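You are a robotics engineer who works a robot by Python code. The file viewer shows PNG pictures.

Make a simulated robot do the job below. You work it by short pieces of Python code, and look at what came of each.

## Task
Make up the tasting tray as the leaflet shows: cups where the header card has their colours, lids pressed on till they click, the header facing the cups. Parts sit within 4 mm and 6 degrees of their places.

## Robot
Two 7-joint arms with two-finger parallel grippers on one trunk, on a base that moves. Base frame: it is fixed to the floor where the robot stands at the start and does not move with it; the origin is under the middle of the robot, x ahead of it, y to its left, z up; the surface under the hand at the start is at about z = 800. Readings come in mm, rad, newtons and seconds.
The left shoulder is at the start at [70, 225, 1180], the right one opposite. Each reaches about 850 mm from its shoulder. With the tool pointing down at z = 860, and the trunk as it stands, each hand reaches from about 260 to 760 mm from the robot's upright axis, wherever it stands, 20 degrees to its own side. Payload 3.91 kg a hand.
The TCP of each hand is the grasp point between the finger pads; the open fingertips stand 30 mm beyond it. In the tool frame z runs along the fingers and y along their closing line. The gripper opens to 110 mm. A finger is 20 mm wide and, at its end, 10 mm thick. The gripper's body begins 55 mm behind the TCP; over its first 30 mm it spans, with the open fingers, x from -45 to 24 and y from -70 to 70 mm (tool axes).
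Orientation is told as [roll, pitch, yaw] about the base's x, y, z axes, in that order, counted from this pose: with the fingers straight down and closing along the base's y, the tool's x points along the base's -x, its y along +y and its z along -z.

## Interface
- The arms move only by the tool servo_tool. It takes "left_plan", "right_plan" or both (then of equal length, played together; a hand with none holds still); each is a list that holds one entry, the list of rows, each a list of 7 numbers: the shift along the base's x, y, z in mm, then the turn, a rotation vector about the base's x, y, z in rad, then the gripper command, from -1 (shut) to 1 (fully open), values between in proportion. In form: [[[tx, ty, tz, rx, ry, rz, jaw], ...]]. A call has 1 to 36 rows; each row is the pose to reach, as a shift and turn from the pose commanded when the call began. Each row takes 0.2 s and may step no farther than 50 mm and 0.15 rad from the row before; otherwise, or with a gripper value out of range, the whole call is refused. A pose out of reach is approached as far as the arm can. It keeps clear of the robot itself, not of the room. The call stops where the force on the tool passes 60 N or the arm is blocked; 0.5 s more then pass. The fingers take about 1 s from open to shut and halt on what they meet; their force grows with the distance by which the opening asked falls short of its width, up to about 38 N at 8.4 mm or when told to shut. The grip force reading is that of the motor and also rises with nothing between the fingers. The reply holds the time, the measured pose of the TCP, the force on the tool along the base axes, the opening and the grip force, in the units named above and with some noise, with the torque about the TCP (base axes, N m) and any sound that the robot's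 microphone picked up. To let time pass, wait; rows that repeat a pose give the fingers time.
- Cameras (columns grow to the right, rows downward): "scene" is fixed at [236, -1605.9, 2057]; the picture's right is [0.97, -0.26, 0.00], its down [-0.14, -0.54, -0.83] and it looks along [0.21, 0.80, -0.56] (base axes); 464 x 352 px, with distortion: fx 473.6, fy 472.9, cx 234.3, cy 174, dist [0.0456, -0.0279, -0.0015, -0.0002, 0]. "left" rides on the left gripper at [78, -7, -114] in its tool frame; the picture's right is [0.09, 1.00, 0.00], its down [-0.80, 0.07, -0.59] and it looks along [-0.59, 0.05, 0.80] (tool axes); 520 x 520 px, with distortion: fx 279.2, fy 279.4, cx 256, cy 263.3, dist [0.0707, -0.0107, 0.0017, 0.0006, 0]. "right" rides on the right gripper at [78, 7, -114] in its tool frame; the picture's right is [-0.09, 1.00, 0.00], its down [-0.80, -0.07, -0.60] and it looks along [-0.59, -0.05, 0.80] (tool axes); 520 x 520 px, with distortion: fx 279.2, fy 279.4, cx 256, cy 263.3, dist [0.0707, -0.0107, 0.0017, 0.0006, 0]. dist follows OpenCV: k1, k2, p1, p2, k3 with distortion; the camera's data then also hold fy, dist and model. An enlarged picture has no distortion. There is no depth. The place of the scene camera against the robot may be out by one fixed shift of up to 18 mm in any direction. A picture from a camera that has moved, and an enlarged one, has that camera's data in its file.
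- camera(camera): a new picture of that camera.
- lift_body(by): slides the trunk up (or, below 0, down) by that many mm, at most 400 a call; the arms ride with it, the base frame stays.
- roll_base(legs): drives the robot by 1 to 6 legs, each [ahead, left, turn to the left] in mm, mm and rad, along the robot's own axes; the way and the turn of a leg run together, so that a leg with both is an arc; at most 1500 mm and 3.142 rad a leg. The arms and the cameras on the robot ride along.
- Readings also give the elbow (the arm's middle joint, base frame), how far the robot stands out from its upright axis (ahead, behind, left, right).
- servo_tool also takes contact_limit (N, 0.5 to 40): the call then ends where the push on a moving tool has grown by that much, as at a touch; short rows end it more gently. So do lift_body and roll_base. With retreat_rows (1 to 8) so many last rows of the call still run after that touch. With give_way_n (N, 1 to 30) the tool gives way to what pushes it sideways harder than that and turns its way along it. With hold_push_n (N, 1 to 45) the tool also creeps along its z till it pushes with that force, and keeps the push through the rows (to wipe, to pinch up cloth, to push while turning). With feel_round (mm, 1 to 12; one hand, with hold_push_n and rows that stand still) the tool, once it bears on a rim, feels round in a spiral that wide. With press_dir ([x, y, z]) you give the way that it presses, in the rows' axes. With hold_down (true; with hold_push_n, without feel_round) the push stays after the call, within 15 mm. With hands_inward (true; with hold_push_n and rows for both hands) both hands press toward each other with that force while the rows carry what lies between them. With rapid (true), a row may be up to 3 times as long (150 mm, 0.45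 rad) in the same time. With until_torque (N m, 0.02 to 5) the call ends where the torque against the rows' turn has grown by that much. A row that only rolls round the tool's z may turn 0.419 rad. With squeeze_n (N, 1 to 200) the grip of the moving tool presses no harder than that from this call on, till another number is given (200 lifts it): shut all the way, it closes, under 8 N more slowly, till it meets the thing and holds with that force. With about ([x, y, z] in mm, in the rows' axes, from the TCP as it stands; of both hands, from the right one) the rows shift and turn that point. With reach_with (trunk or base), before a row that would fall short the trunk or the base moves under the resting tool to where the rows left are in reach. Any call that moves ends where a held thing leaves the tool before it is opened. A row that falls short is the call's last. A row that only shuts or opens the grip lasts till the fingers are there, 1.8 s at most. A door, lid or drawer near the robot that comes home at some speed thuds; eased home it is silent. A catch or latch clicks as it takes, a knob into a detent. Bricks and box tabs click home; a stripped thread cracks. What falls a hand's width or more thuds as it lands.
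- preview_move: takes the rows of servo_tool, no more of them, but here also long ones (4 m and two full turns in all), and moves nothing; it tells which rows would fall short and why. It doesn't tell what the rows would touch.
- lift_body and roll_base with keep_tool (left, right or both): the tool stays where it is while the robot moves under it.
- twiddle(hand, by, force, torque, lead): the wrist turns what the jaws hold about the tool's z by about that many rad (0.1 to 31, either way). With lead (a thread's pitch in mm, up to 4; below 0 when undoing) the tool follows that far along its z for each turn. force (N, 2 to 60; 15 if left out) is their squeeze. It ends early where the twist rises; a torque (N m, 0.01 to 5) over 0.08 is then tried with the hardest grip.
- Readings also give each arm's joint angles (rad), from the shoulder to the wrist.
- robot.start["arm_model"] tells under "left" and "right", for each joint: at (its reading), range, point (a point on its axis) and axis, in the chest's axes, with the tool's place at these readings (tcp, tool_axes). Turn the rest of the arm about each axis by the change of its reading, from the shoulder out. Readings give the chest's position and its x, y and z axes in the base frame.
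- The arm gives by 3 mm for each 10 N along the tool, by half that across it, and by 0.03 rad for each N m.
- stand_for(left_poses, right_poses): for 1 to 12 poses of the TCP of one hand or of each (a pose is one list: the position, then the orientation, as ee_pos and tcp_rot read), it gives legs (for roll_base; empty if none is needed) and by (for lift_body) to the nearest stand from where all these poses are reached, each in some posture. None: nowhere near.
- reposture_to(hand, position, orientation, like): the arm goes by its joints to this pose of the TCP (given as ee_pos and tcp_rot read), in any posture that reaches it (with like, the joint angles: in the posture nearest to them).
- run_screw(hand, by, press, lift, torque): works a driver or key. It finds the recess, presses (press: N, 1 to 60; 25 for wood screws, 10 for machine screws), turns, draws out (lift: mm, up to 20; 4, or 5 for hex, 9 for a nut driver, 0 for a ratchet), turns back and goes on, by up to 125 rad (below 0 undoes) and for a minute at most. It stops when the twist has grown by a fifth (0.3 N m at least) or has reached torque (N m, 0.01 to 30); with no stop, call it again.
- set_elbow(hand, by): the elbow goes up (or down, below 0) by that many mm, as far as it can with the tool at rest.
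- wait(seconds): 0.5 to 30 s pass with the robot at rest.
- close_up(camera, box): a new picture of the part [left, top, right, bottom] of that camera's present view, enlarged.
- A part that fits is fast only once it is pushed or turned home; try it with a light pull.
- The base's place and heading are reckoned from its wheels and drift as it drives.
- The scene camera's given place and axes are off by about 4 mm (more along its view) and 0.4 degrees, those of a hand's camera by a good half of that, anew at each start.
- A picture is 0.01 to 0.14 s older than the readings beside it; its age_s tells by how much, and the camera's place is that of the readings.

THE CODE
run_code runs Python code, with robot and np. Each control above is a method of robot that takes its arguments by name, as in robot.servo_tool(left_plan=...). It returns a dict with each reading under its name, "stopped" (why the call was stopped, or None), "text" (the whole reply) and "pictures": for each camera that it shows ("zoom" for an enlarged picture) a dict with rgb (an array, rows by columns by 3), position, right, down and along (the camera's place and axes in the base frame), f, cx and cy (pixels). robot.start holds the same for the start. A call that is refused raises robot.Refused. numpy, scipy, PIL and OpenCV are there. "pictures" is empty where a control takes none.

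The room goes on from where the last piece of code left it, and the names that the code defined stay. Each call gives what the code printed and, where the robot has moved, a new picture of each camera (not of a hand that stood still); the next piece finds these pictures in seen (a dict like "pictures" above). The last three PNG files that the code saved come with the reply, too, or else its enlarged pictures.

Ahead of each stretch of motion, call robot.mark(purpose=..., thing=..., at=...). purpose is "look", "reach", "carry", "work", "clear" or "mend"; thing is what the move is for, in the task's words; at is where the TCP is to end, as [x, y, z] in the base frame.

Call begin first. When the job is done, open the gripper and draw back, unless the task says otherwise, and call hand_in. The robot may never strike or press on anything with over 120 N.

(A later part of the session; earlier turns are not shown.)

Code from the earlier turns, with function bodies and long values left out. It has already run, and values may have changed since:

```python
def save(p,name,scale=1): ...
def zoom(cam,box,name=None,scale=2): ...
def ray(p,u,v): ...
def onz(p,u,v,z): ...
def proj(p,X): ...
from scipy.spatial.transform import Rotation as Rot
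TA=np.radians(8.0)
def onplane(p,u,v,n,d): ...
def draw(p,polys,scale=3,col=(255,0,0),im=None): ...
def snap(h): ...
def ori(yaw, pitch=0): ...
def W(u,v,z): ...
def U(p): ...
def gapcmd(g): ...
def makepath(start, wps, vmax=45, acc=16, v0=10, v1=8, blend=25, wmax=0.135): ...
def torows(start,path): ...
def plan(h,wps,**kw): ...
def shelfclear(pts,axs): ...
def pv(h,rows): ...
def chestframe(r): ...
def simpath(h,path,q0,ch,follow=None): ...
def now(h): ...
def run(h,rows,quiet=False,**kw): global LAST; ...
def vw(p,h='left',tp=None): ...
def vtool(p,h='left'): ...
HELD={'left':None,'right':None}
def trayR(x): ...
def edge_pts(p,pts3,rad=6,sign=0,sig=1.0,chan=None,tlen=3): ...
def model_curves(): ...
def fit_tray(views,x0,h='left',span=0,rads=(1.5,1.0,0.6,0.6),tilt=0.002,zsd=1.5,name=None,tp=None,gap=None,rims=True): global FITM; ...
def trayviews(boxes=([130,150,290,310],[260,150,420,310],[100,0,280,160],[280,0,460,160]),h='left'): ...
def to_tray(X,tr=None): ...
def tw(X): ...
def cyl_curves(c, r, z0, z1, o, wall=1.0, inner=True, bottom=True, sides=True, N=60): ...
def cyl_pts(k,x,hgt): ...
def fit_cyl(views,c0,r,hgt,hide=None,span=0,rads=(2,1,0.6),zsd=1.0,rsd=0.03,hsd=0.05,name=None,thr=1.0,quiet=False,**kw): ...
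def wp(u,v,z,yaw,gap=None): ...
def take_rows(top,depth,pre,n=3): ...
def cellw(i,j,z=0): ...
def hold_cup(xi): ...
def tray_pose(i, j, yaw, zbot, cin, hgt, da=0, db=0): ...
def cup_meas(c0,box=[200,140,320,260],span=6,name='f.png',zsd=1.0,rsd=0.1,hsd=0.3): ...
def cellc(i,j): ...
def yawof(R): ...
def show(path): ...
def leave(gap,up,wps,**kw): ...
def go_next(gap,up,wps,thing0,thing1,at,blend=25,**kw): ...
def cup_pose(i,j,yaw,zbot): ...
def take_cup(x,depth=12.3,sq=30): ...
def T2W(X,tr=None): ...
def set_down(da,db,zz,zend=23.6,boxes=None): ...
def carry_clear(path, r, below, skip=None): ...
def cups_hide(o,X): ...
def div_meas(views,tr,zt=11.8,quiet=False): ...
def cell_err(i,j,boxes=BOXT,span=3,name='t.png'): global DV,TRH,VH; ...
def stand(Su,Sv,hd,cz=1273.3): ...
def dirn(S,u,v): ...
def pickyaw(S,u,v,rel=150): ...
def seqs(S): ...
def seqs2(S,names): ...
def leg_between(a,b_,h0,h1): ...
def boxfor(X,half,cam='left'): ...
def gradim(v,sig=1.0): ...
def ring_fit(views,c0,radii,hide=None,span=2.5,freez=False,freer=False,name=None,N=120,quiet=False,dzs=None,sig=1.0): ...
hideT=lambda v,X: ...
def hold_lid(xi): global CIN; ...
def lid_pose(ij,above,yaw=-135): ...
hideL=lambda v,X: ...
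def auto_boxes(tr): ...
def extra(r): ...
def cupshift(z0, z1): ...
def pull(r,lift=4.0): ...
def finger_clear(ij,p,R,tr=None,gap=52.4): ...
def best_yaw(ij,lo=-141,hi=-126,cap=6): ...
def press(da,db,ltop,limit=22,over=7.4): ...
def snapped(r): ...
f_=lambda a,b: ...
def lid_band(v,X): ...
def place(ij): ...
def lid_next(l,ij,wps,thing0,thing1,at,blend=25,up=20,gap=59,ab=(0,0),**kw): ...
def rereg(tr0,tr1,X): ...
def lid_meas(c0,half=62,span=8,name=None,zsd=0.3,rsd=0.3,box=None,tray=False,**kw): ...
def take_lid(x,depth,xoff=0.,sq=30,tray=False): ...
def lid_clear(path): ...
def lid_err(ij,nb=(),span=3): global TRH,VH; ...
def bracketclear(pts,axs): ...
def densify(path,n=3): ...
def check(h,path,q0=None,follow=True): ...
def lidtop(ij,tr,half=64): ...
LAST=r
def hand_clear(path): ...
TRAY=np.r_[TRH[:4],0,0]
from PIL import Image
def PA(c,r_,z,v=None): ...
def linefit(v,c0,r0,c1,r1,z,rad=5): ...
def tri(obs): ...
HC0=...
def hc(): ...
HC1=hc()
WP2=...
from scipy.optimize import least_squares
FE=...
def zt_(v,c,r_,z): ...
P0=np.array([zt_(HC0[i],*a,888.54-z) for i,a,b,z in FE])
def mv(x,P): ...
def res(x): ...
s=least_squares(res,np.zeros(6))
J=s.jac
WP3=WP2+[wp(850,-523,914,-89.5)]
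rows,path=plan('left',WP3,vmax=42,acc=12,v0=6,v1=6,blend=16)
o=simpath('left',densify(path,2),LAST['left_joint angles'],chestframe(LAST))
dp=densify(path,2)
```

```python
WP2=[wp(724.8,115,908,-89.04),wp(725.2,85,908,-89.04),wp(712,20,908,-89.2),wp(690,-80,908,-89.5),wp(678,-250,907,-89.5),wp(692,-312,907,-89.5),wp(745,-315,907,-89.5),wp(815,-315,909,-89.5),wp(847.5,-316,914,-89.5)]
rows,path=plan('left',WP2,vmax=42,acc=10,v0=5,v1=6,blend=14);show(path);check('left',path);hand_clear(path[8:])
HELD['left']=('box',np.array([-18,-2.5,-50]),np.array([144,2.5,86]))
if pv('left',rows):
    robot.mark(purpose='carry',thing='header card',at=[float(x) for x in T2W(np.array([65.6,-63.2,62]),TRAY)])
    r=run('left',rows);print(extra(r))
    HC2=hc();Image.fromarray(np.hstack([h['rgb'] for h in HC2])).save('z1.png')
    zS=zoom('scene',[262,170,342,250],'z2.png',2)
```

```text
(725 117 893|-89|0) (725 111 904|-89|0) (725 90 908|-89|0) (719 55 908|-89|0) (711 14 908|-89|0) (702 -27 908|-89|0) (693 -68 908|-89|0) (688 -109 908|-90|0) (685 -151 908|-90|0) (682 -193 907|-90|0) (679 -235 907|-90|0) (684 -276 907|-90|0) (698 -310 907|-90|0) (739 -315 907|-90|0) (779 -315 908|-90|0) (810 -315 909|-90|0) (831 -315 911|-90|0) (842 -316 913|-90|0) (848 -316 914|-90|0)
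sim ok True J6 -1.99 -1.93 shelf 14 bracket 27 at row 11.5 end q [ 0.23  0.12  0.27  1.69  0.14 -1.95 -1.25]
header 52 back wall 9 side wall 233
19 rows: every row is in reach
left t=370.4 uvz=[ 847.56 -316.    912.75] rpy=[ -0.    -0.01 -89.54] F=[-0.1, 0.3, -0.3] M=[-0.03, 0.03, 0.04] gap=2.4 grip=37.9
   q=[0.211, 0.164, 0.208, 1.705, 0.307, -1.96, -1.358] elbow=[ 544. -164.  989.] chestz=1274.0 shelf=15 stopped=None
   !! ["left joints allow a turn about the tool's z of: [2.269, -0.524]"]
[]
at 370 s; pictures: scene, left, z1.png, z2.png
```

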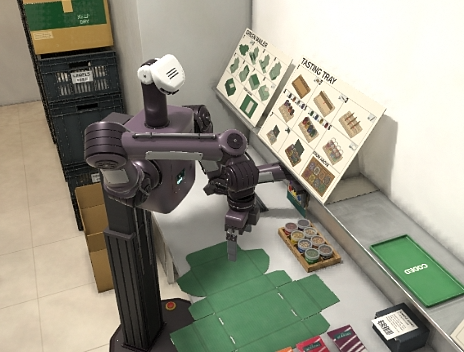

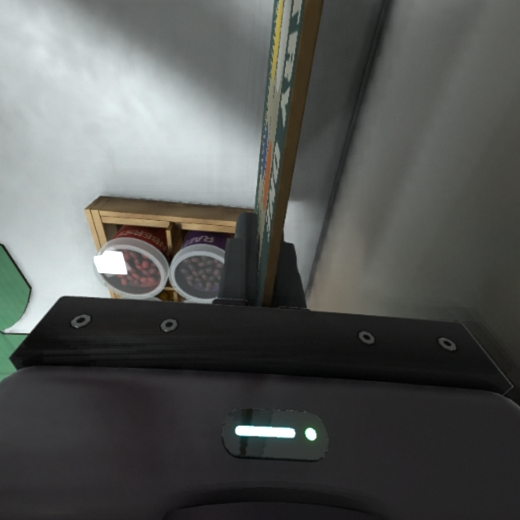

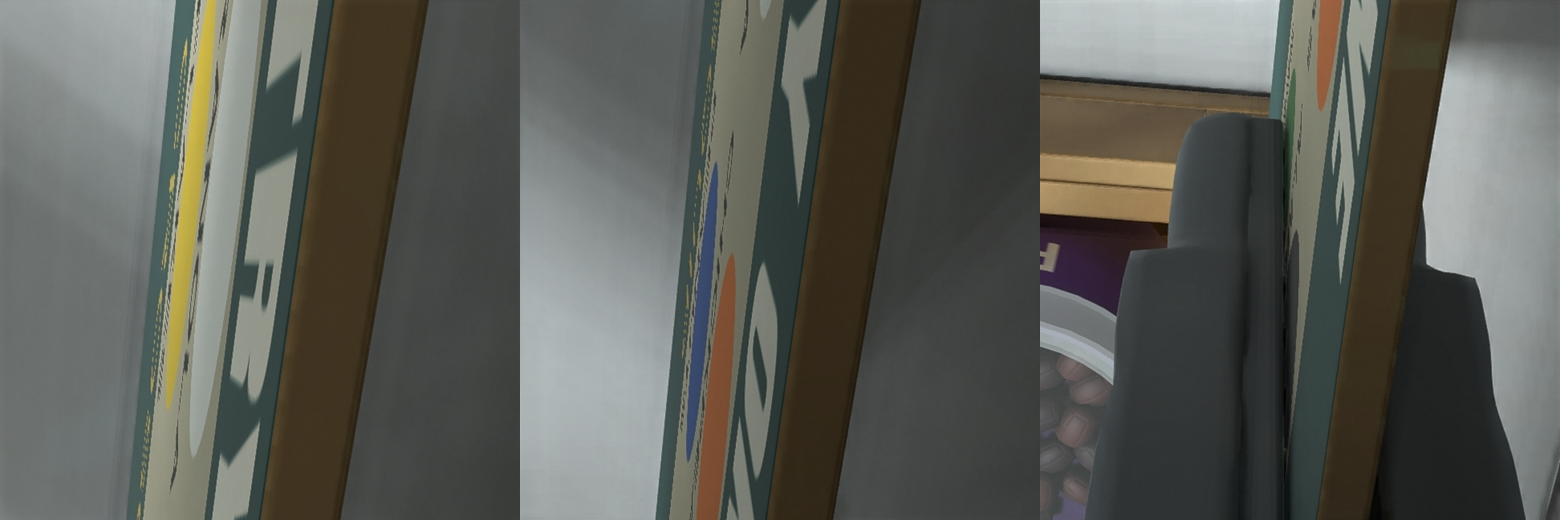

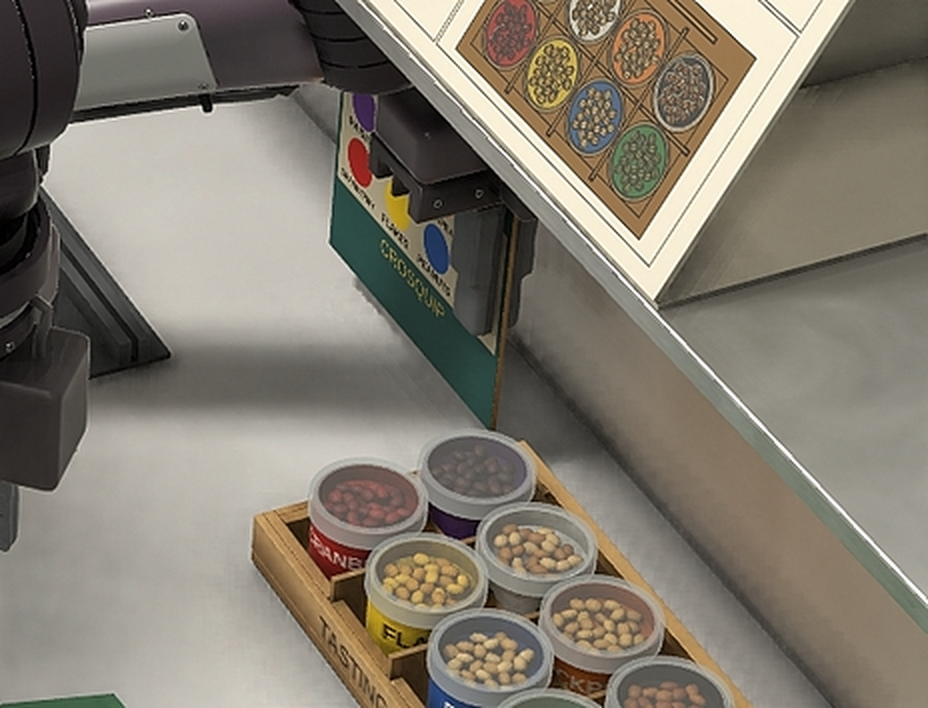

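```python
tv=trayviews([[75,185,185,295],[160,185,270,295]])
TRh=fit_tray(tv,TRAY,span=3,zsd=1.0,tilt=0.002,name='t.png')
E=np.concatenate([X for X,k in model_curves()]);print(E.min(0),E.max(0))
ah,bh=E[:,0].max(),E[:,1].max();al=E[:,0].min()
zS=zoom('scene',[272,175,332,235]);zS2=zoom('scene',[280,215,350,275])
save(zS,'z1.png',3)
```

```text
coarse [0.  0.5 0. ] 380.0 176.0
tray [ 784.82 -460.29  828.67] yaw 0.83 tilt [-0.01  0.01] n 94 inl 1.00 med 0.06 sd [0.52 0.62 0.94] 0.13
[ -63.59 -117.55  -18.2 ] [ 75.73 117.55   0.  ]
at 370 s; pictures: t.png, z1.png
```

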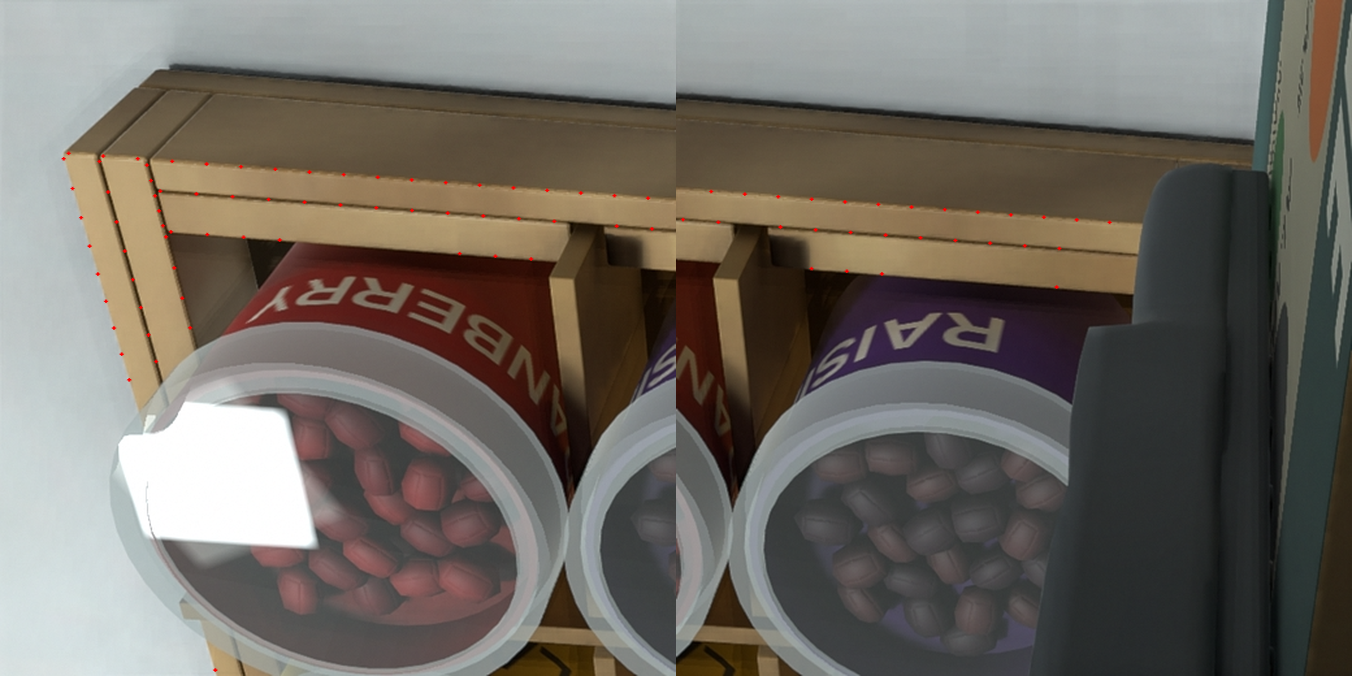

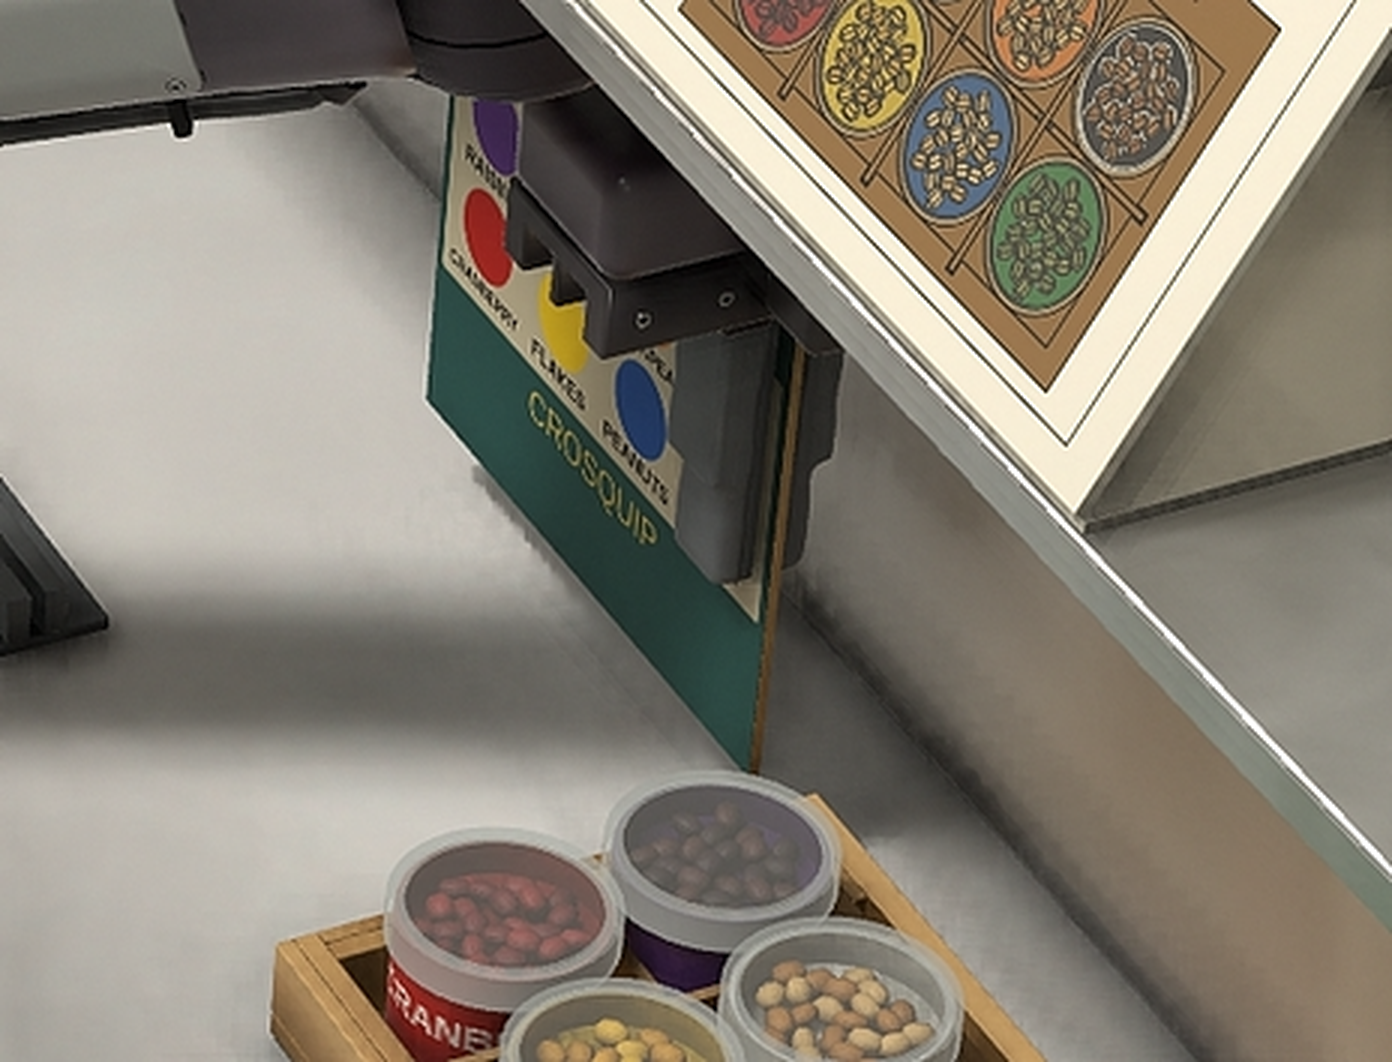

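```python
px=lambda c,r_:np.array([(c+.5)/3-.5,(r_+.5)/3-.5])
cs=np.array([T2W(np.array([al,bh,0]),TRh),T2W(np.array([ah,bh,0]),TRh)]);ob=np.array([px(275,945),px(816,793)])
def sh(v,x):
    w=dict(v);w['position']=np.array(v['position'])+x[0]*np.array(v['right'])+x[1]*np.array(v['down']);return w
s=least_squares(lambda x:(proj(sh(zS,x),cs)-ob).ravel(),[0,0]);print(s.x,s.fun);vS=sh(zS,s.x)
t,R=now('left')
# card's lower edge in the hand camera
yb=[]
for v in HC2:
    P3=np.c_[np.linspace(-8,98,60),np.full(60,-1.5),np.full(60,83.)]
    e=edge_pts(v,P3,rad=10);ok=e[:,2]>1.5
    yb+=[zt_(v,c,r_,83.) for c,r_,_ in e[ok]]
yb=np.array(yb);yb=yb[yb[:,0]>-8];k=np.polyfit(yb[:,0],yb[:,1],1);print('lower front edge y0 %.2f slope %.2f rms %.2f'%(k[1],np.degrees(k[0]),np.std(yb[:,1]-np.polyval(k,yb[:,0]))),yb[:,0].min(),yb[:,0].max())
n=R[:,1];d=n@t+k[1]
for c,r_ in((427,401),(745,770),(600,601),(760,640),(443,266)):
    X=onplane(vS,*px(c,r_),n,d);print('tool',R.T@(X-t),'tray',to_tray(X,TRh))
# with known x of the corners
for (c,r_),x_ in(((427,401),143.2),((750,776),-16.8)):
    s=least_squares(lambda z:proj(vS,(t+R@np.array([x_,k[1],z[0]]))[None])[0]-px(c,r_),[83.]);print('z tool',s.x,s.fun,'over wall',to_tray(t+R@np.array([x_,k[1],s.x[0]]),TRh))
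print(to_tray(t,TRh),to_tray(t,TRAY))
```

```text
[-20.36 -10.33] [ 1.35  1.07 -1.39 -1.09]
lower front edge y0 -1.55 slope 0.09 rms 0.41 -7.999034196945743 97.99561304110613
tool [136.89  -1.55  79.82] tray [ 64.18 280.25   4.29]
tool [-16.35  -1.55  81.16] tray [ 63.17 127.     2.95]
tool [51.35 -1.55 80.37] tray [ 63.62 194.71   3.74]
tool [-16.82  -1.55  42.56] tray [ 63.16 126.54  41.55]
tool [134.29  -1.55  37.27] tray [ 64.16 277.64  46.84]
z tool [83.85] [-4.5  -0.34] over wall [ 64.23 286.55   0.26]
z tool [82.49] [-1.56 -0.17] over wall [ 63.17 126.56   1.62]
[ 64.82 143.35  84.11] [ 64.93 144.26  84.25]
at 370 s; pictures: none, as the robot has not moved
```

```python
zW=vw(zoom('left',[280,0,420,300],'z1.png',2));pF=vw(snap('left'))
print(zW['rgb'].shape)
P3=np.array([W(908,v_,801) for v_ in np.linspace(-400,-225,40)])
e=edge_pts(zW,P3,rad=14);q=np.array([U(onz(zW,c,r_,801)) for c,r_,m in e if m>1]);k=np.polyfit(q[:,1],q[:,0],1);print(len(q),'wall u at v=-316,-523:',np.polyval(k,[-316,-523]),np.std(q[:,0]-np.polyval(k,q[:,1])))
save(draw(zW,[np.array([W(u_,v_,801) for v_ in np.linspace(-420,-215,40)]) for u_ in(905,915)],2),'z1.png')
print(U(T2W(np.array([65.6,-63.2,0]),TRh)),U(T2W(np.array([65.6,-63.2,0]),TRAY)))
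```

```text
(520, 520, 3)
31 wall u at v=-316,-523: [911.08 906.19] 1.1826044320048277
[ 851.34 -522.53  828.67] [ 849.75 -523.45  828.5 ]
at 370 s; pictures: z1.png
```

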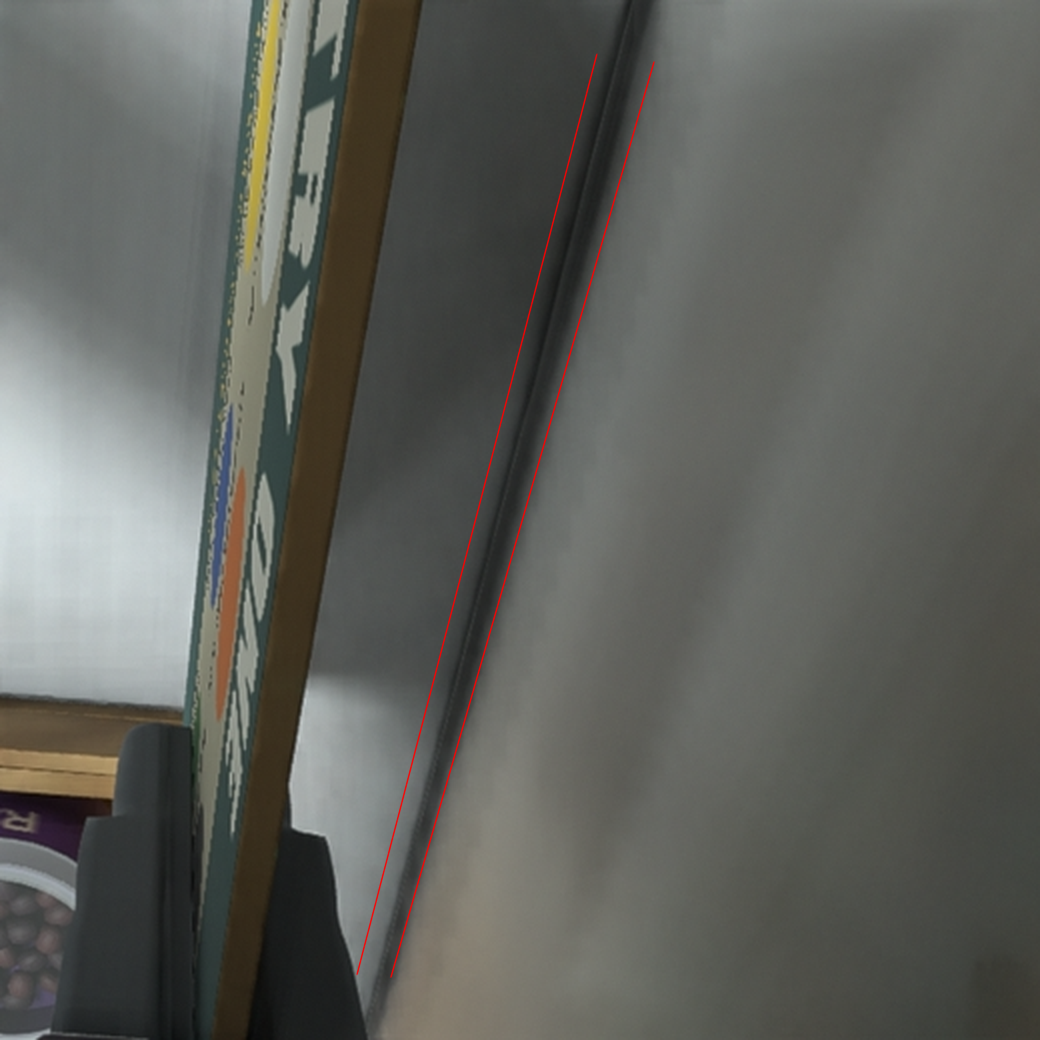

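```python
TRs=TRAY.copy();TRs[:3]+=W(0.4,0.4,0)-W(0,0,0);TRs[3]+=np.radians(0.1)
COR=np.array([-16.8,0,82.3])
def cardpose(a,b,z,tilt,tr,yaw=0.):
    Rt=trayR(tr);R_=Rot.from_rotvec(Rt[:,0]*np.radians(tilt)).as_matrix()@ori(-90+np.degrees(tr[3]-TA)+yaw)
    return T2W(np.array([a,b,z]),tr)-R_@COR,R_
t,R=now('left');print('corner now',to_tray(t+R@COR,TRs))
WP4=[cardpose(65.3,125.5,5.2,0,TRs),cardpose(65.6,60,5.2,0.3,TRs),cardpose(65.6,-79.3,4.2,1.5,TRs)]
rows,path=plan('left',WP4,vmax=30,acc=7,v0=4,v1=4,blend=3);show(path);check('left',path)
print([tuple(np.round(to_tray(p_+R_@COR,TRs),1)) for p_,R_,j in path])
if pv('left',rows):
    r=run('left',rows);print(extra(r))
```

```text
corner now [ 64.75 126.94   1.95]
(848 -318 915|-89|0) (848 -329 916|-89|0) (848 -347 916|-89|0) (849 -371 916|-89|0) (849 -401 916|-89|0) (849 -431 916|-89|0) (850 -460 916|-89|0) (850 -486 916|-89|0) (850 -504 916|-89|0) (850 -516 915|-89|0) (850 -520 915|-89|0) (850 -524 915|-89|0)
sim ok True J6 -1.96 -1.8 shelf 11 bracket 40 at row 0.5 end q [ 0.68  0.01 -0.13  1.09  0.33 -1.8  -1.06]
[(np.float64(65.2), np.float64(124.7), np.float64(4.6)), (np.float64(65.4), np.float64(114.3), np.float64(5.2)), (np.float64(65.4), np.float64(96.6), np.float64(5.2)), (np.float64(65.5), np.float64(72.0), np.float64(5.2)), (np.float64(65.6), np.float64(42.5), np.float64(5.1)), (np.float64(65.6), np.float64(13.2), np.float64(4.9)), (np.float64(65.6), np.float64(-16.2), np.float64(4.6)), (np.float64(65.6), np.float64(-41.3), np.float64(4.5)), (np.float64(65.6), np.float64(-59.5), np.float64(4.3)), (np.float64(65.6), np.float64(-70.9), np.float64(4.3)), (np.float64(65.6), np.float64(-75.4), np.float64(4.2)), (np.float64(65.6), np.float64(-79.3), np.float64(4.2))]
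12 rows: every row is in reach
left t=373.7 uvz=[ 850.22 -524.57  915.41] rpy=[  0.01   1.54 -89.55] F=[0.5, 0.3, -0.4] M=[-0.06, 0.01, 0.0] gap=2.4 grip=38.1
   q=[0.66, 0.017, -0.126, 1.134, 0.305, -1.815, -1.04] elbow=[ 597. -283. 1046.] chestz=1274.0 shelf=11 stopped=None
   !! ["left joints allow a turn about the tool's z of: [3.316, -0.349]"]
[]
at 374 s; pictures: scene, left
```

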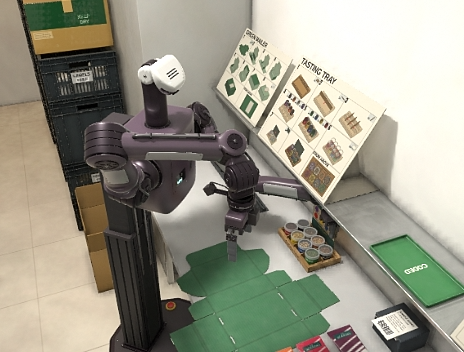

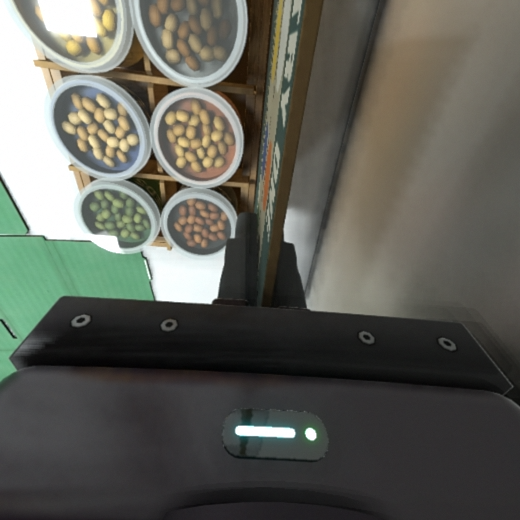

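```python
BXS=([220,0,307,87],[215,65,302,152],[205,135,292,222])
def slotviews(): return [vw(zoom('left',b_)) for b_ in BXS]
sv=slotviews()
def gam(im,g=0.6): return (255*(im/255.)**g).astype(np.uint8)
Image.fromarray(gam(np.hstack([v['rgb'] for v in sv]))).save('z1.png')
tv=trayviews([[20,20,150,150],[50,130,180,260],[140,140,270,270]])+sv
TRf=fit_tray(tv,TRs,span=3,zsd=1.0,tilt=0.002,name='t.png')
t,R=now('left');print('corner',to_tray(t+R@COR,TRf),'left corner',to_tray(t+R@(COR+[160,0,0]),TRf))
```

```text
coarse [-0.5  0.   0. ] 252.0 113.0
tray [ 783.3  -461.8   827.69] yaw 0.73 tilt [ 0.01 -0.02] n 66 inl 0.95 med 0.07 sd [0.1  0.27 0.31] 0.12
corner [ 66.07 -78.19   4.97] left corner [66.83 81.75  9.27]
at 374 s; pictures: z1.png
```

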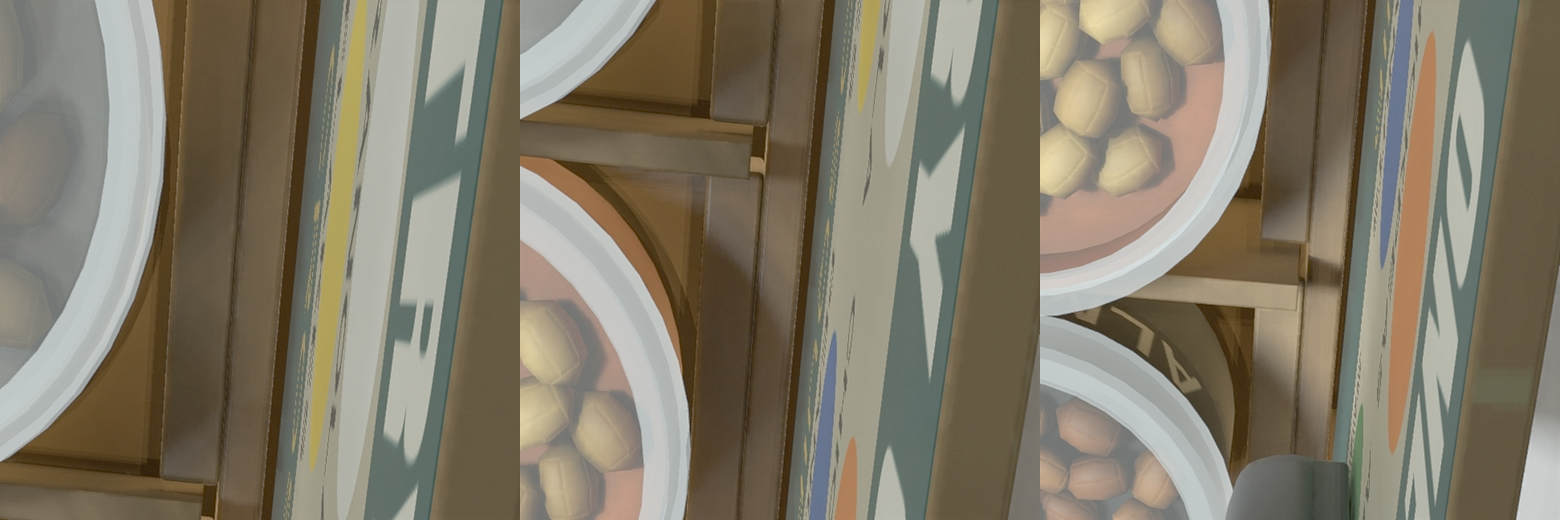

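```python
def gapfit(sv,tr,zc=82.3):
    t,R=now('left');S=[];C=[];Rt=trayR(tr)
    for v in sv:
        bs=np.linspace(-62,40,120)
        e=edge_pts(v,np.array([T2W(np.array([63.55,b_,0]),tr) for b_ in bs]),rad=5,tlen=4)
        S+=[to_tray(onplane(v,c,r_,Rt[:,2],Rt[:,2]@tr[:3]),tr) for c,r_,m in e if m>1.0]
        e=edge_pts(v,np.array([t+R@np.array([x_,-1.5,zc]) for x_ in np.linspace(0,100,120)]),rad=5,tlen=4,sign=0)
        C+=[to_tray(onplane(v,c,r_,R[:,2],R[:,2]@t+zc),tr) for c,r_,m in e if m>1.0]
    out=[]
    for Q,nm in((np.array(S),'slot front'),(np.array(C),'card front')):
        s=least_squares(lambda k:np.polyval(k,Q[:,1])-Q[:,0],[0,np.median(Q[:,0])],loss='cauchy',f_scale=0.05);k=s.x;out.append(k)
        print(nm,len(Q),'a at b=-80,0,80',np.polyval(k,[-80,0,80]),'med res %.3f'%np.median(np.abs(s.fun)),'b range',Q[:,1].min().round(),Q[:,1].max().round())
    print('gap at -80,0,80',np.polyval(out[1]-out[0],[-80,0,80]));return out
g=gapfit(sv,TRf)
t,R=now('left')
# the notch of the middle divider, and the header's middle
Rt=trayR(TRf)
for c,r_ in((742-520,123),(742-520,176),(232,127)): print(to_tray(onz(sv[1],c,r_,TRf[2]),TRf))
for c,r_ in((748-520,141),(748-520,177)): print('divider top',to_tray(onz(sv[1],c,r_,TRf[2]+12),TRf))
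for c,r_ in((1290-1040,285),(1290-1040,309)): print('divider top',to_tray(onz(sv[2],c,r_,TRf[2]+12),TRf))
print('notch side',to_tray(onz(sv[2],1285-1040,241,TRf[2]),TRf))
svt=[vtool(v) for v in sv]
print('yellow tip',zt_(svt[1],861-520,113,22.5),'blue tip',zt_(svt[1],835-520,330,22.5),'white',zt_(svt[1],890-520,167,-8.5),'orange',zt_(svt[1],853-520,437,-8.5))
im=draw(sv[1],[np.array([T2W(np.array([a_,b_,0]),TRf) for a_ in(54,66)]) for b_ in(-2,2)],2);Image.fromarray(gam(im)).save('z1.png')
```

```text
slot front 145 a at b=-80,0,80 [63.94 63.95 63.96] med res 0.010 b range -62.0 38.0
card front 146 a at b=-80,0,80 [64.42 64.71 65.01] med res 0.003 b range -61.0 37.0
gap at -80,0,80 [0.49 0.77 1.05]
[56.75  2.05 -0.02]
[57.13 -2.58 -0.02]
[57.79  1.79 -0.02]
divider top [57.52  1.28 11.98]
divider top [57.76 -1.69 11.98]
divider top [ 57.61 -52.82  11.99]
divider top [ 57.8  -55.65  11.99]
notch side [ 56.61 -51.64  -0.01]
yellow tip [69.96 -1.36 22.5 ] blue tip [56.59 -1.55 22.5 ] white [69.91 -1.19 -8.5 ] orange [56.42 -1.48 -8.5 ]
at 374 s; pictures: z1.png
```

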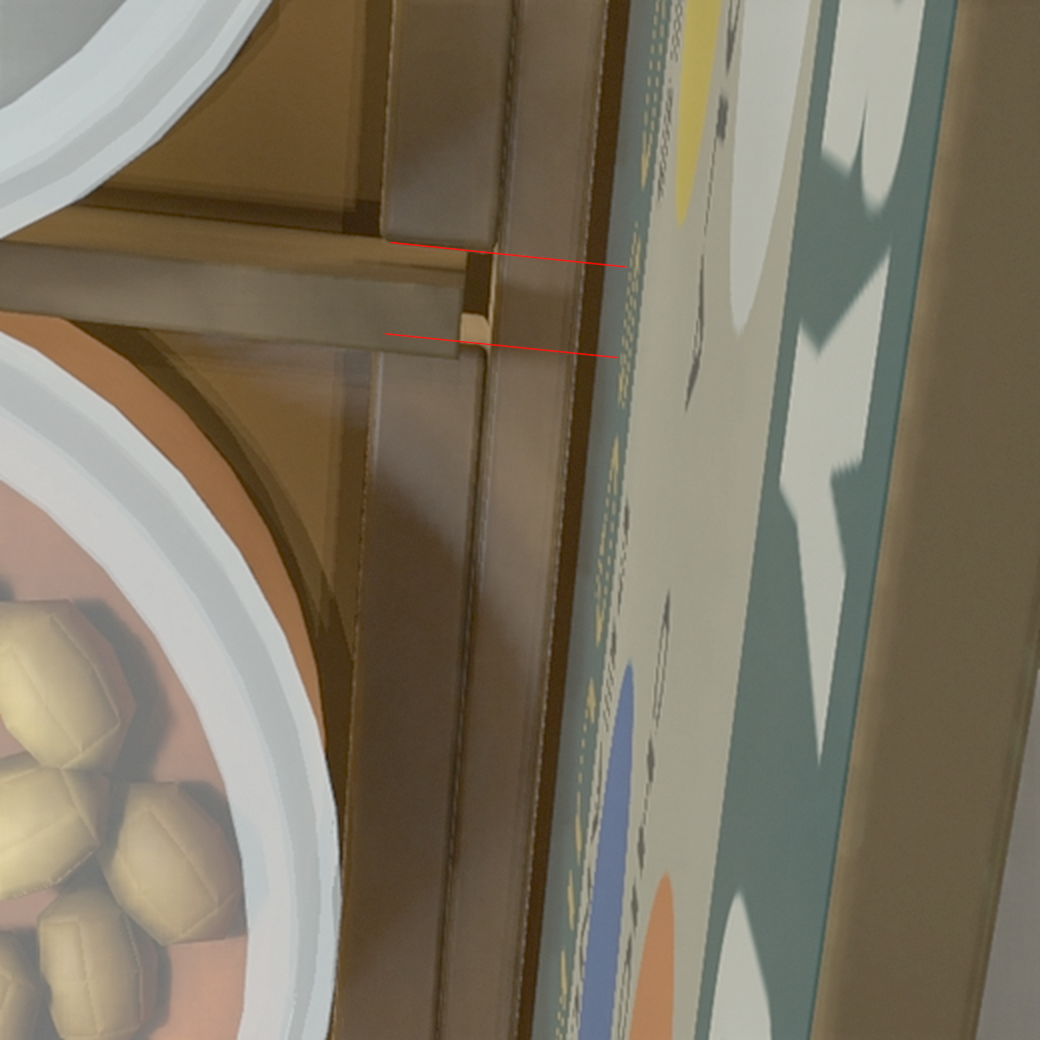

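```python
t,R=now('left');Rt=trayR(TRf);c0=t+R@COR
def crow(da,db,dz,dtilt,dyaw):
    Q=Rot.from_rotvec(Rt[:,2]*np.radians(dyaw))*Rot.from_rotvec(Rt[:,0]*np.radians(dtilt))
    p_=c0+Rt@np.array([da,db,dz])-Q.as_matrix()@R@COR
    return [*map(float,p_-t),*map(float,Q.as_rotvec()),-1]
tl=np.degrees(np.arcsin((R@[1,0,0])[2]));print('tilt',tl)
rows=[crow(0.03,-1.4,-1.2,0,0.18),crow(0.03,-1.55,-3.2,0,0.2),crow(0.03,-1.55,-5.7,0,0.2),crow(0.03,-1.55,-8.2,0,0.2),crow(0.03,-1.6,-10,-tl/3,0.2),crow(0.03,-1.65,-11.5,-2*tl/3,0.2),crow(0.03,-1.7,-13.5,-tl,0.2)]
r=run('left',rows,contact_limit=2.5);print(extra(r))
sv=slotviews();Image.fromarray(gam(np.hstack([v['rgb'] for v in sv]))).save('z1.png')
t,R=now('left');print('corner',to_tray(t+R@COR,TRf),'left corner',to_tray(t+R@(COR+[160,0,0]),TRf))
zS=zoom('scene',[280,200,350,270],'z2.png',2)
```

```text
tilt 1.5403781295355627
left t=375.5 uvz=[ 850.21 -524.22  901.4 ] rpy=[  0.04   0.06 -89.38] F=[-1.4, 0.3, -0.8] M=[0.02, 0.01, 0.0] gap=2.4 grip=38.2
   q=[0.635, 0.003, -0.096, 1.127, 0.304, -1.766, -1.047] elbow=[ 591. -282. 1043.] chestz=1274.0 shelf=23 stopped=None
   !! ["left joints allow a turn about the tool's z of: [3.491, -0.524]"]
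[]
corner [ 66.14 -79.98  -8.63] left corner [66.44 80.02 -8.47]
at 376 s; pictures: scene, left, z1.png, z2.png
```

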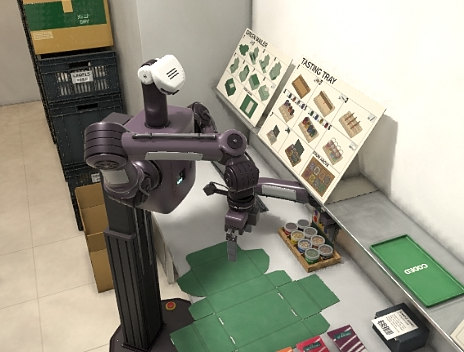

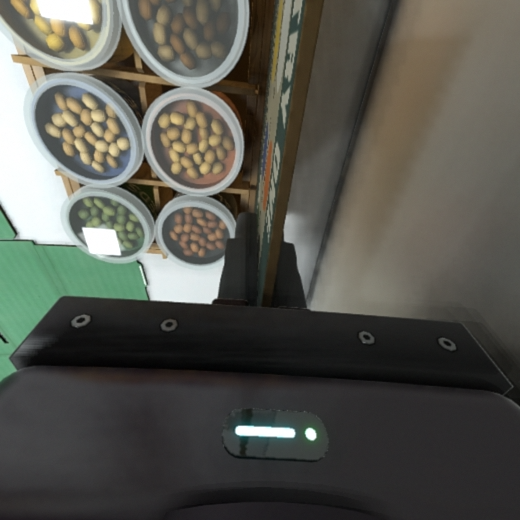

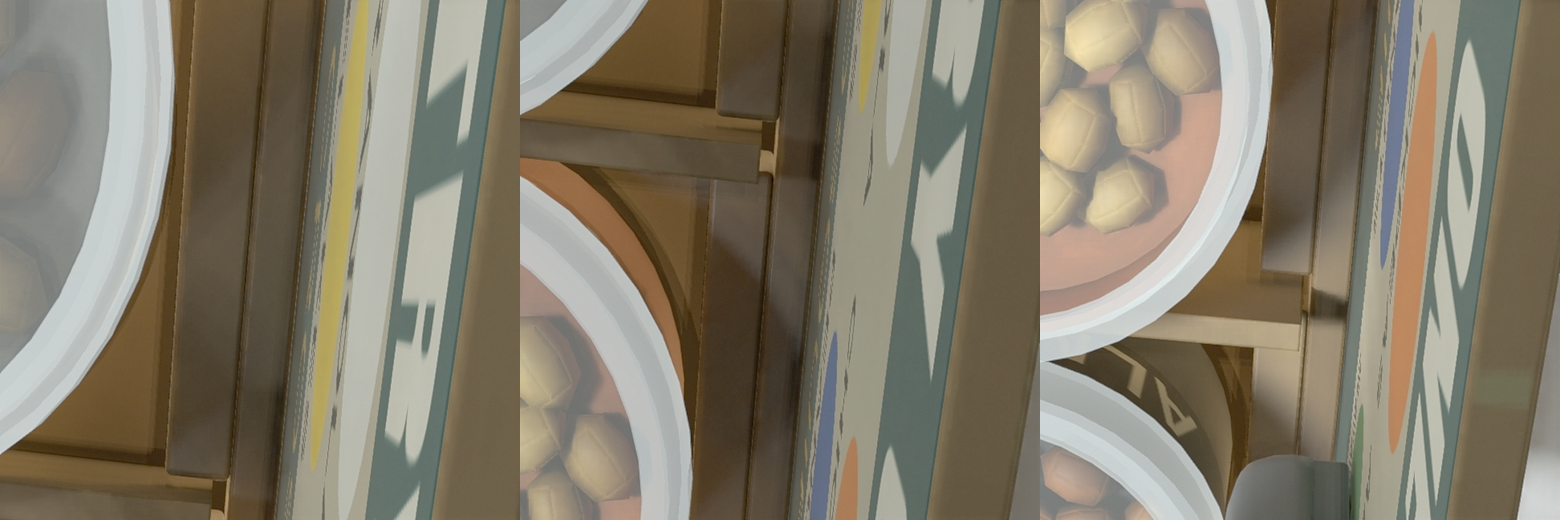

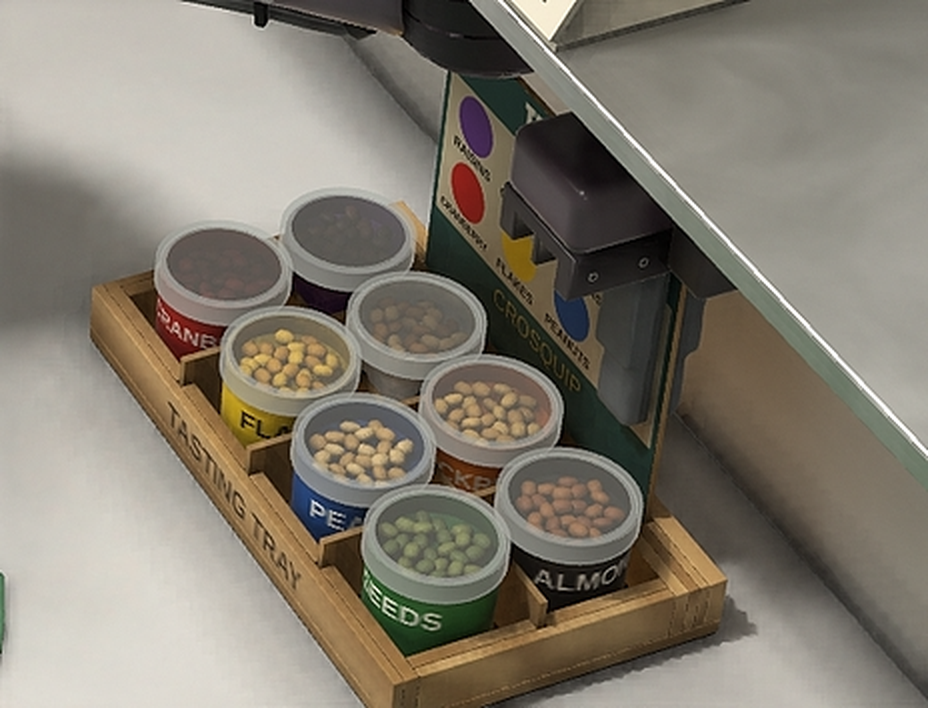

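```python
robot.mark(purpose='work',thing='header card',at=[float(x) for x in now('left')[0]+[0,0,-12]])
d=trayR(TRf)@np.array([-0.15,0,0])
rows=[[float(d[0]),float(d[1]),z_,0,0,0,-1] for z_ in(-3.5,-7,-9.5,-11,-12.3,-13.5,-14.7)]
r=run('left',rows,contact_limit=4);print(extra(r))
sv=slotviews();Image.fromarray(gam(np.hstack([v['rgb'] for v in sv]))).save('z1.png')
t,R=now('left');print('corner',to_tray(t+R@COR,TRf),'left corner',to_tray(t+R@(COR+[160,0,0]),TRf))
tv=trayviews([[0,20,130,150],[40,130,170,260],[130,150,260,280]])+sv
TRg=fit_tray(tv,TRf,span=2,zsd=1.0,tilt=0.002)
print('corner',to_tray(t+R@COR,TRg),'left corner',to_tray(t+R@(COR+[160,0,0]),TRg))
```

```text
left t=377.3 uvz=[ 849.33 -522.94  892.05] rpy=[  0.03   0.29 -89.3 ] F=[1.1, 0.9, -0.5] M=[0.03, -0.04, -0.01] gap=2.4 grip=37.7
   q=[0.628, 0.0, -0.093, 1.11, 0.298, -1.744, -1.047] elbow=[ 589. -281. 1042.] chestz=1274.0 shelf=31 stopped=stopped in row 6 (left hand): the force on the tool changed by as much as was asked; the commanded pose now lies on the row's line, as far along as the tool got
   !! ["left joints allow a turn about the tool's z of: [3.491, -0.524]", "stopped in row 6 (left hand): the force on the tool changed by as much as was asked; the commanded pose now lies on the row's line, as far along as the tool got"]
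["stopped in row 6 (left hand): the force on the tool changed by as much as was asked; the commanded pose now lies on the row's line, as far along as the tool got"]
corner [ 65.29 -78.34 -18.05] left corner [ 65.37  81.65 -17.24]
coarse [-0.5  0.5  0. ] 151.0 53.0
tray [ 783.05 -461.09  828.34] yaw 0.70 tilt [-0.01  0.01] n 36 inl 1.00 med 0.04 sd [0.12 0.49 0.43] 0.17
corner [ 65.56 -79.04 -18.68] left corner [ 65.57  80.96 -17.84]
at 377 s; pictures: scene, left, z1.png
```

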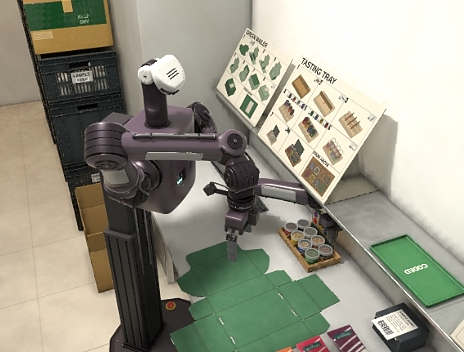

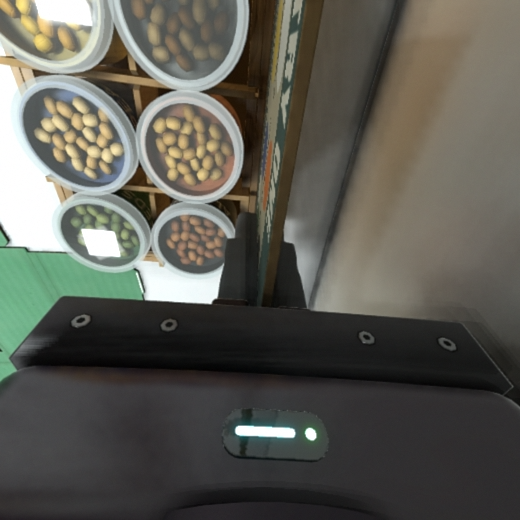

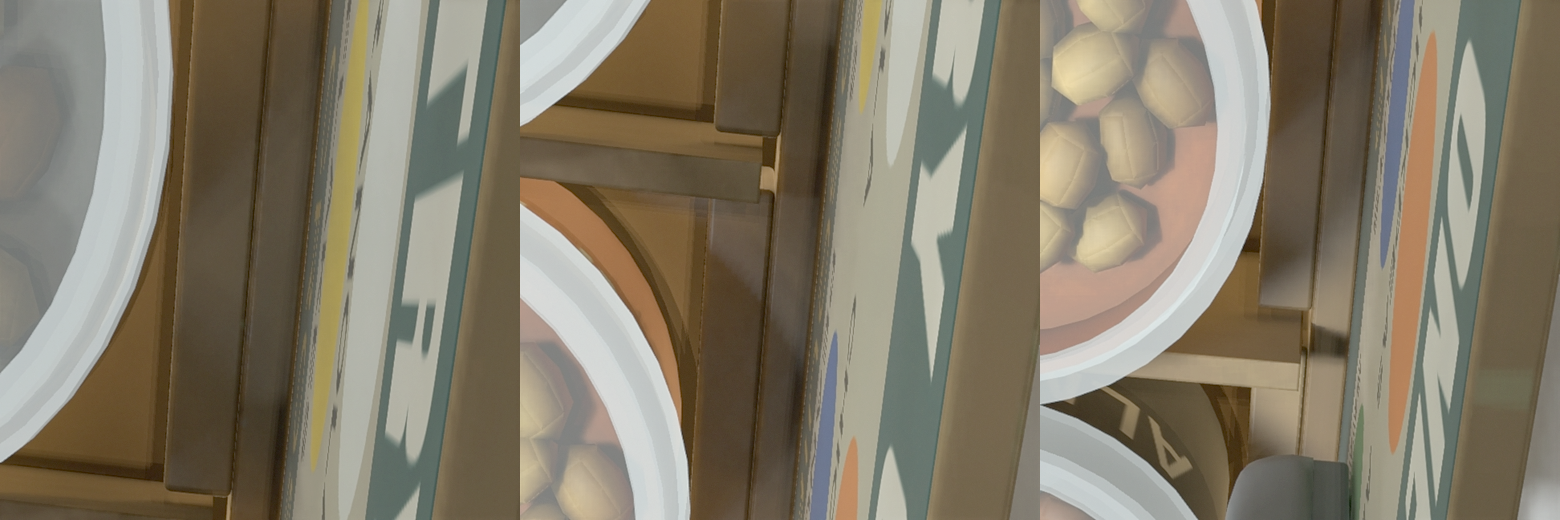

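```python
t,R=now('left');Rt=trayR(TRg)
rel=[[*map(float,Rt@np.array([0,-0.6,-1.1])),0,0,0,-1],[*map(float,Rt@np.array([0,-0.6,-1.1])),0,0,0,gapcmd(10)]]
t1=t+Rt@np.array([0,-0.6,-1.1])
WP5=[(t1+Rt@np.array([0,-14,4]),R,gapcmd(10)),(t1+Rt@np.array([0,-44,9]),R,gapcmd(10)),wp(825,-582,903,-90,14),wp(735,-572,903,-92,50),wp(650,-500,903,-96,100),wp(610,-420,903,-100,110)]
path=makepath((t1,R,gapcmd(10)),WP5,vmax=42,acc=9,v0=6,v1=8,blend=12);show(path);check('left',path);hand_clear(path);pv('left',torows((t,R),path))
for p_,R_,j_ in densify(path)[:24]:
    g=(j_+1)*55/2
    tips=np.array([to_tray(p_+R_@np.array([x_,s*(g+y_),30]),TRg) for s in(-1,1) for x_ in(-10,10) for y_ in(0,10)])
    print(np.round(to_tray(p_,TRg),1),'tips bmax %.1f z %.1f'%(tips[:,1].max(),tips[:,2].min()))
```

```text
(849 -529 893|-89|10) (850 -543 896|-89|10) (847 -565 900|-89|10) (822 -580 903|-90|15) (782 -577 903|-91|31) (741 -572 903|-92|48) (708 -549 903|-93|66) (677 -522 903|-95|84) (648 -495 903|-96|101) (633 -467 903|-98|104) (623 -446 903|-99|107) (617 -434 903|-99|108) (614 -427 903|-100|109) (610 -420 903|-100|110)
sim ok True J6 -1.98 -1.68 shelf 18 bracket 123 at row 0.5 end q [-0.05  0.21 -0.47  2.09  0.42 -1.98 -0.92]
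header 439 back wall 7 side wall 678
14 rows: every row is in reach
[ 65.5 -64.8  63.9] tips bmax -54.6 z 33.8
[ 65.5 -66.8  64. ] tips bmax -56.7 z 34.0
[ 65.5 -68.9  64.2] tips bmax -58.8 z 34.2
[ 65.5 -73.7  65.3] tips bmax -63.5 z 35.2
[ 65.5 -78.5  66.4] tips bmax -68.3 z 36.3
[ 65.5 -83.2  67.5] tips bmax -73.1 z 37.4
[ 64.7 -90.5  68.8] tips bmax -80.3 z 38.7
[ 63.8 -97.7  70. ] tips bmax -87.5 z 40.0
[  63.  -104.9   71.3] tips bmax -94.8 z 41.2
[  54.5 -109.9   72.3] tips bmax -99.7 z 42.3
[  46.1 -114.8   73.4] tips bmax -104.6 z 43.3
[  37.7 -119.8   74.4] tips bmax -109.5 z 44.4
[  24.1 -118.5   74.5] tips bmax -108.0 z 44.5
[  10.6 -117.3   74.6] tips bmax -106.7 z 44.6
[  -2.9 -116.1   74.6] tips bmax -105.3 z 44.6
[ -16.4 -114.2   74.6] tips bmax -103.0 z 44.6
[ -30.  -112.3   74.6] tips bmax -101.0 z 44.6
[ -43.5 -110.4   74.6] tips bmax -98.9 z 44.6
[ -54.4 -102.7   74.6] tips bmax -90.4 z 44.6
[-65.3 -94.9  74.6] tips bmax -82.2 z 44.6
[-76.2 -87.1  74.6] tips bmax -74.1 z 44.6
[-86.5 -78.1  74.6] tips bmax -64.0 z 44.6
[-96.9 -69.1  74.6] tips bmax -54.6 z 44.6
[-107.3  -60.1   74.6] tips bmax -45.2 z 44.6
at 377 s; pictures: scene
```

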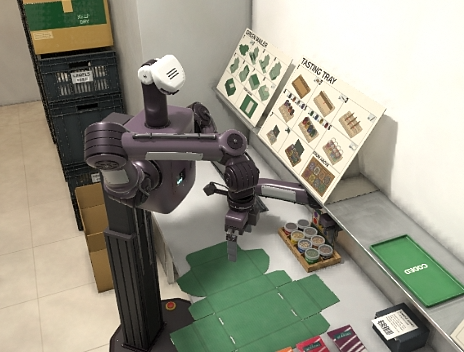

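```python
rel=[[*map(float,Rt@np.array([0,-0.6,-1.1])),0,0,0,-1],[*map(float,Rt@np.array([0,-0.6,-1.1])),0,0,0,gapcmd(12)]]
robot.mark(purpose='clear',thing='header card',at=[float(x) for x in W(610,-420,903)])
r=run('left',rel);HELD['left']=None;print(extra(r))
sv=slotviews();Image.fromarray(gam(np.hstack([v['rgb'] for v in sv]))).save('z1.png')
svt=[vtool(v) for v in sv]
t1,R=now('left')
WP5=[(t1+Rt@np.array([0,-14,4]),R,gapcmd(12)),(t1+Rt@np.array([0,-52,9]),R,gapcmd(12)),wp(822,-587,903,-90,16),wp(735,-574,903,-92,50),wp(650,-500,903,-96,100),wp(610,-420,903,-100,110)]
rows,path=plan('left',WP5,vmax=42,acc=8,v0=6,v1=8,blend=12);show(path);check('left',path);hand_clear(path)
if r['left_finger_gap']>10 and pv('left',rows):
    r=run('left',rows);print(extra(r))
    zS=zoom('scene',[272,195,352,275],'z2.png',3)
```

```text
left t=378.1 uvz=[ 849.15 -523.68  890.76] rpy=[ -0.04   0.21 -89.31] F=[0.1, -0.5, -0.4] M=[-0.02, -0.01, -0.02] gap=12.2 grip=0.1
   q=[0.63, -0.003, -0.087, 1.103, 0.298, -1.738, -1.049] elbow=[ 588. -282. 1043.] chestz=1274.0 shelf=32 stopped=None
   !! ["left joints allow a turn about the tool's z of: [3.491, -0.524]"]
[]
(849 -529 892|-89|12) (849 -543 895|-89|12) (850 -565 898|-89|12) (833 -583 902|-90|14) (796 -583 903|-91|26) (755 -577 903|-92|42) (719 -560 903|-93|60) (687 -532 903|-94|78) (656 -505 903|-96|97) (638 -476 903|-97|103) (626 -453 903|-98|106) (618 -436 903|-99|108) (614 -427 903|-100|109) (610 -420 903|-100|110)
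sim ok True J6 -1.98 -1.67 shelf 18 bracket 123 at row 0.5 end q [-0.05  0.21 -0.47  2.09  0.43 -1.98 -0.92]
header 439 back wall 7 side wall 678
14 rows: every row is in reach
left t=382.0 uvz=[ 610.03 -421.13  902.78] rpy=[   0.02   -0.04 -100.02] F=[0.2, 0.1, 0.5] M=[0.0, 0.02, 0.01] gap=108.4 grip=0.0
   q=[-0.061, 0.208, -0.464, 2.096, 0.408, -1.972, -0.911] elbow=[ 481. -109.  978.] chestz=1274.1 shelf=63 stopped=None
   !! ["left joints allow a turn about the tool's z of: [2.443, 0.0]"]
[]
at 382 s; pictures: scene, left, z1.png, z2.png
```

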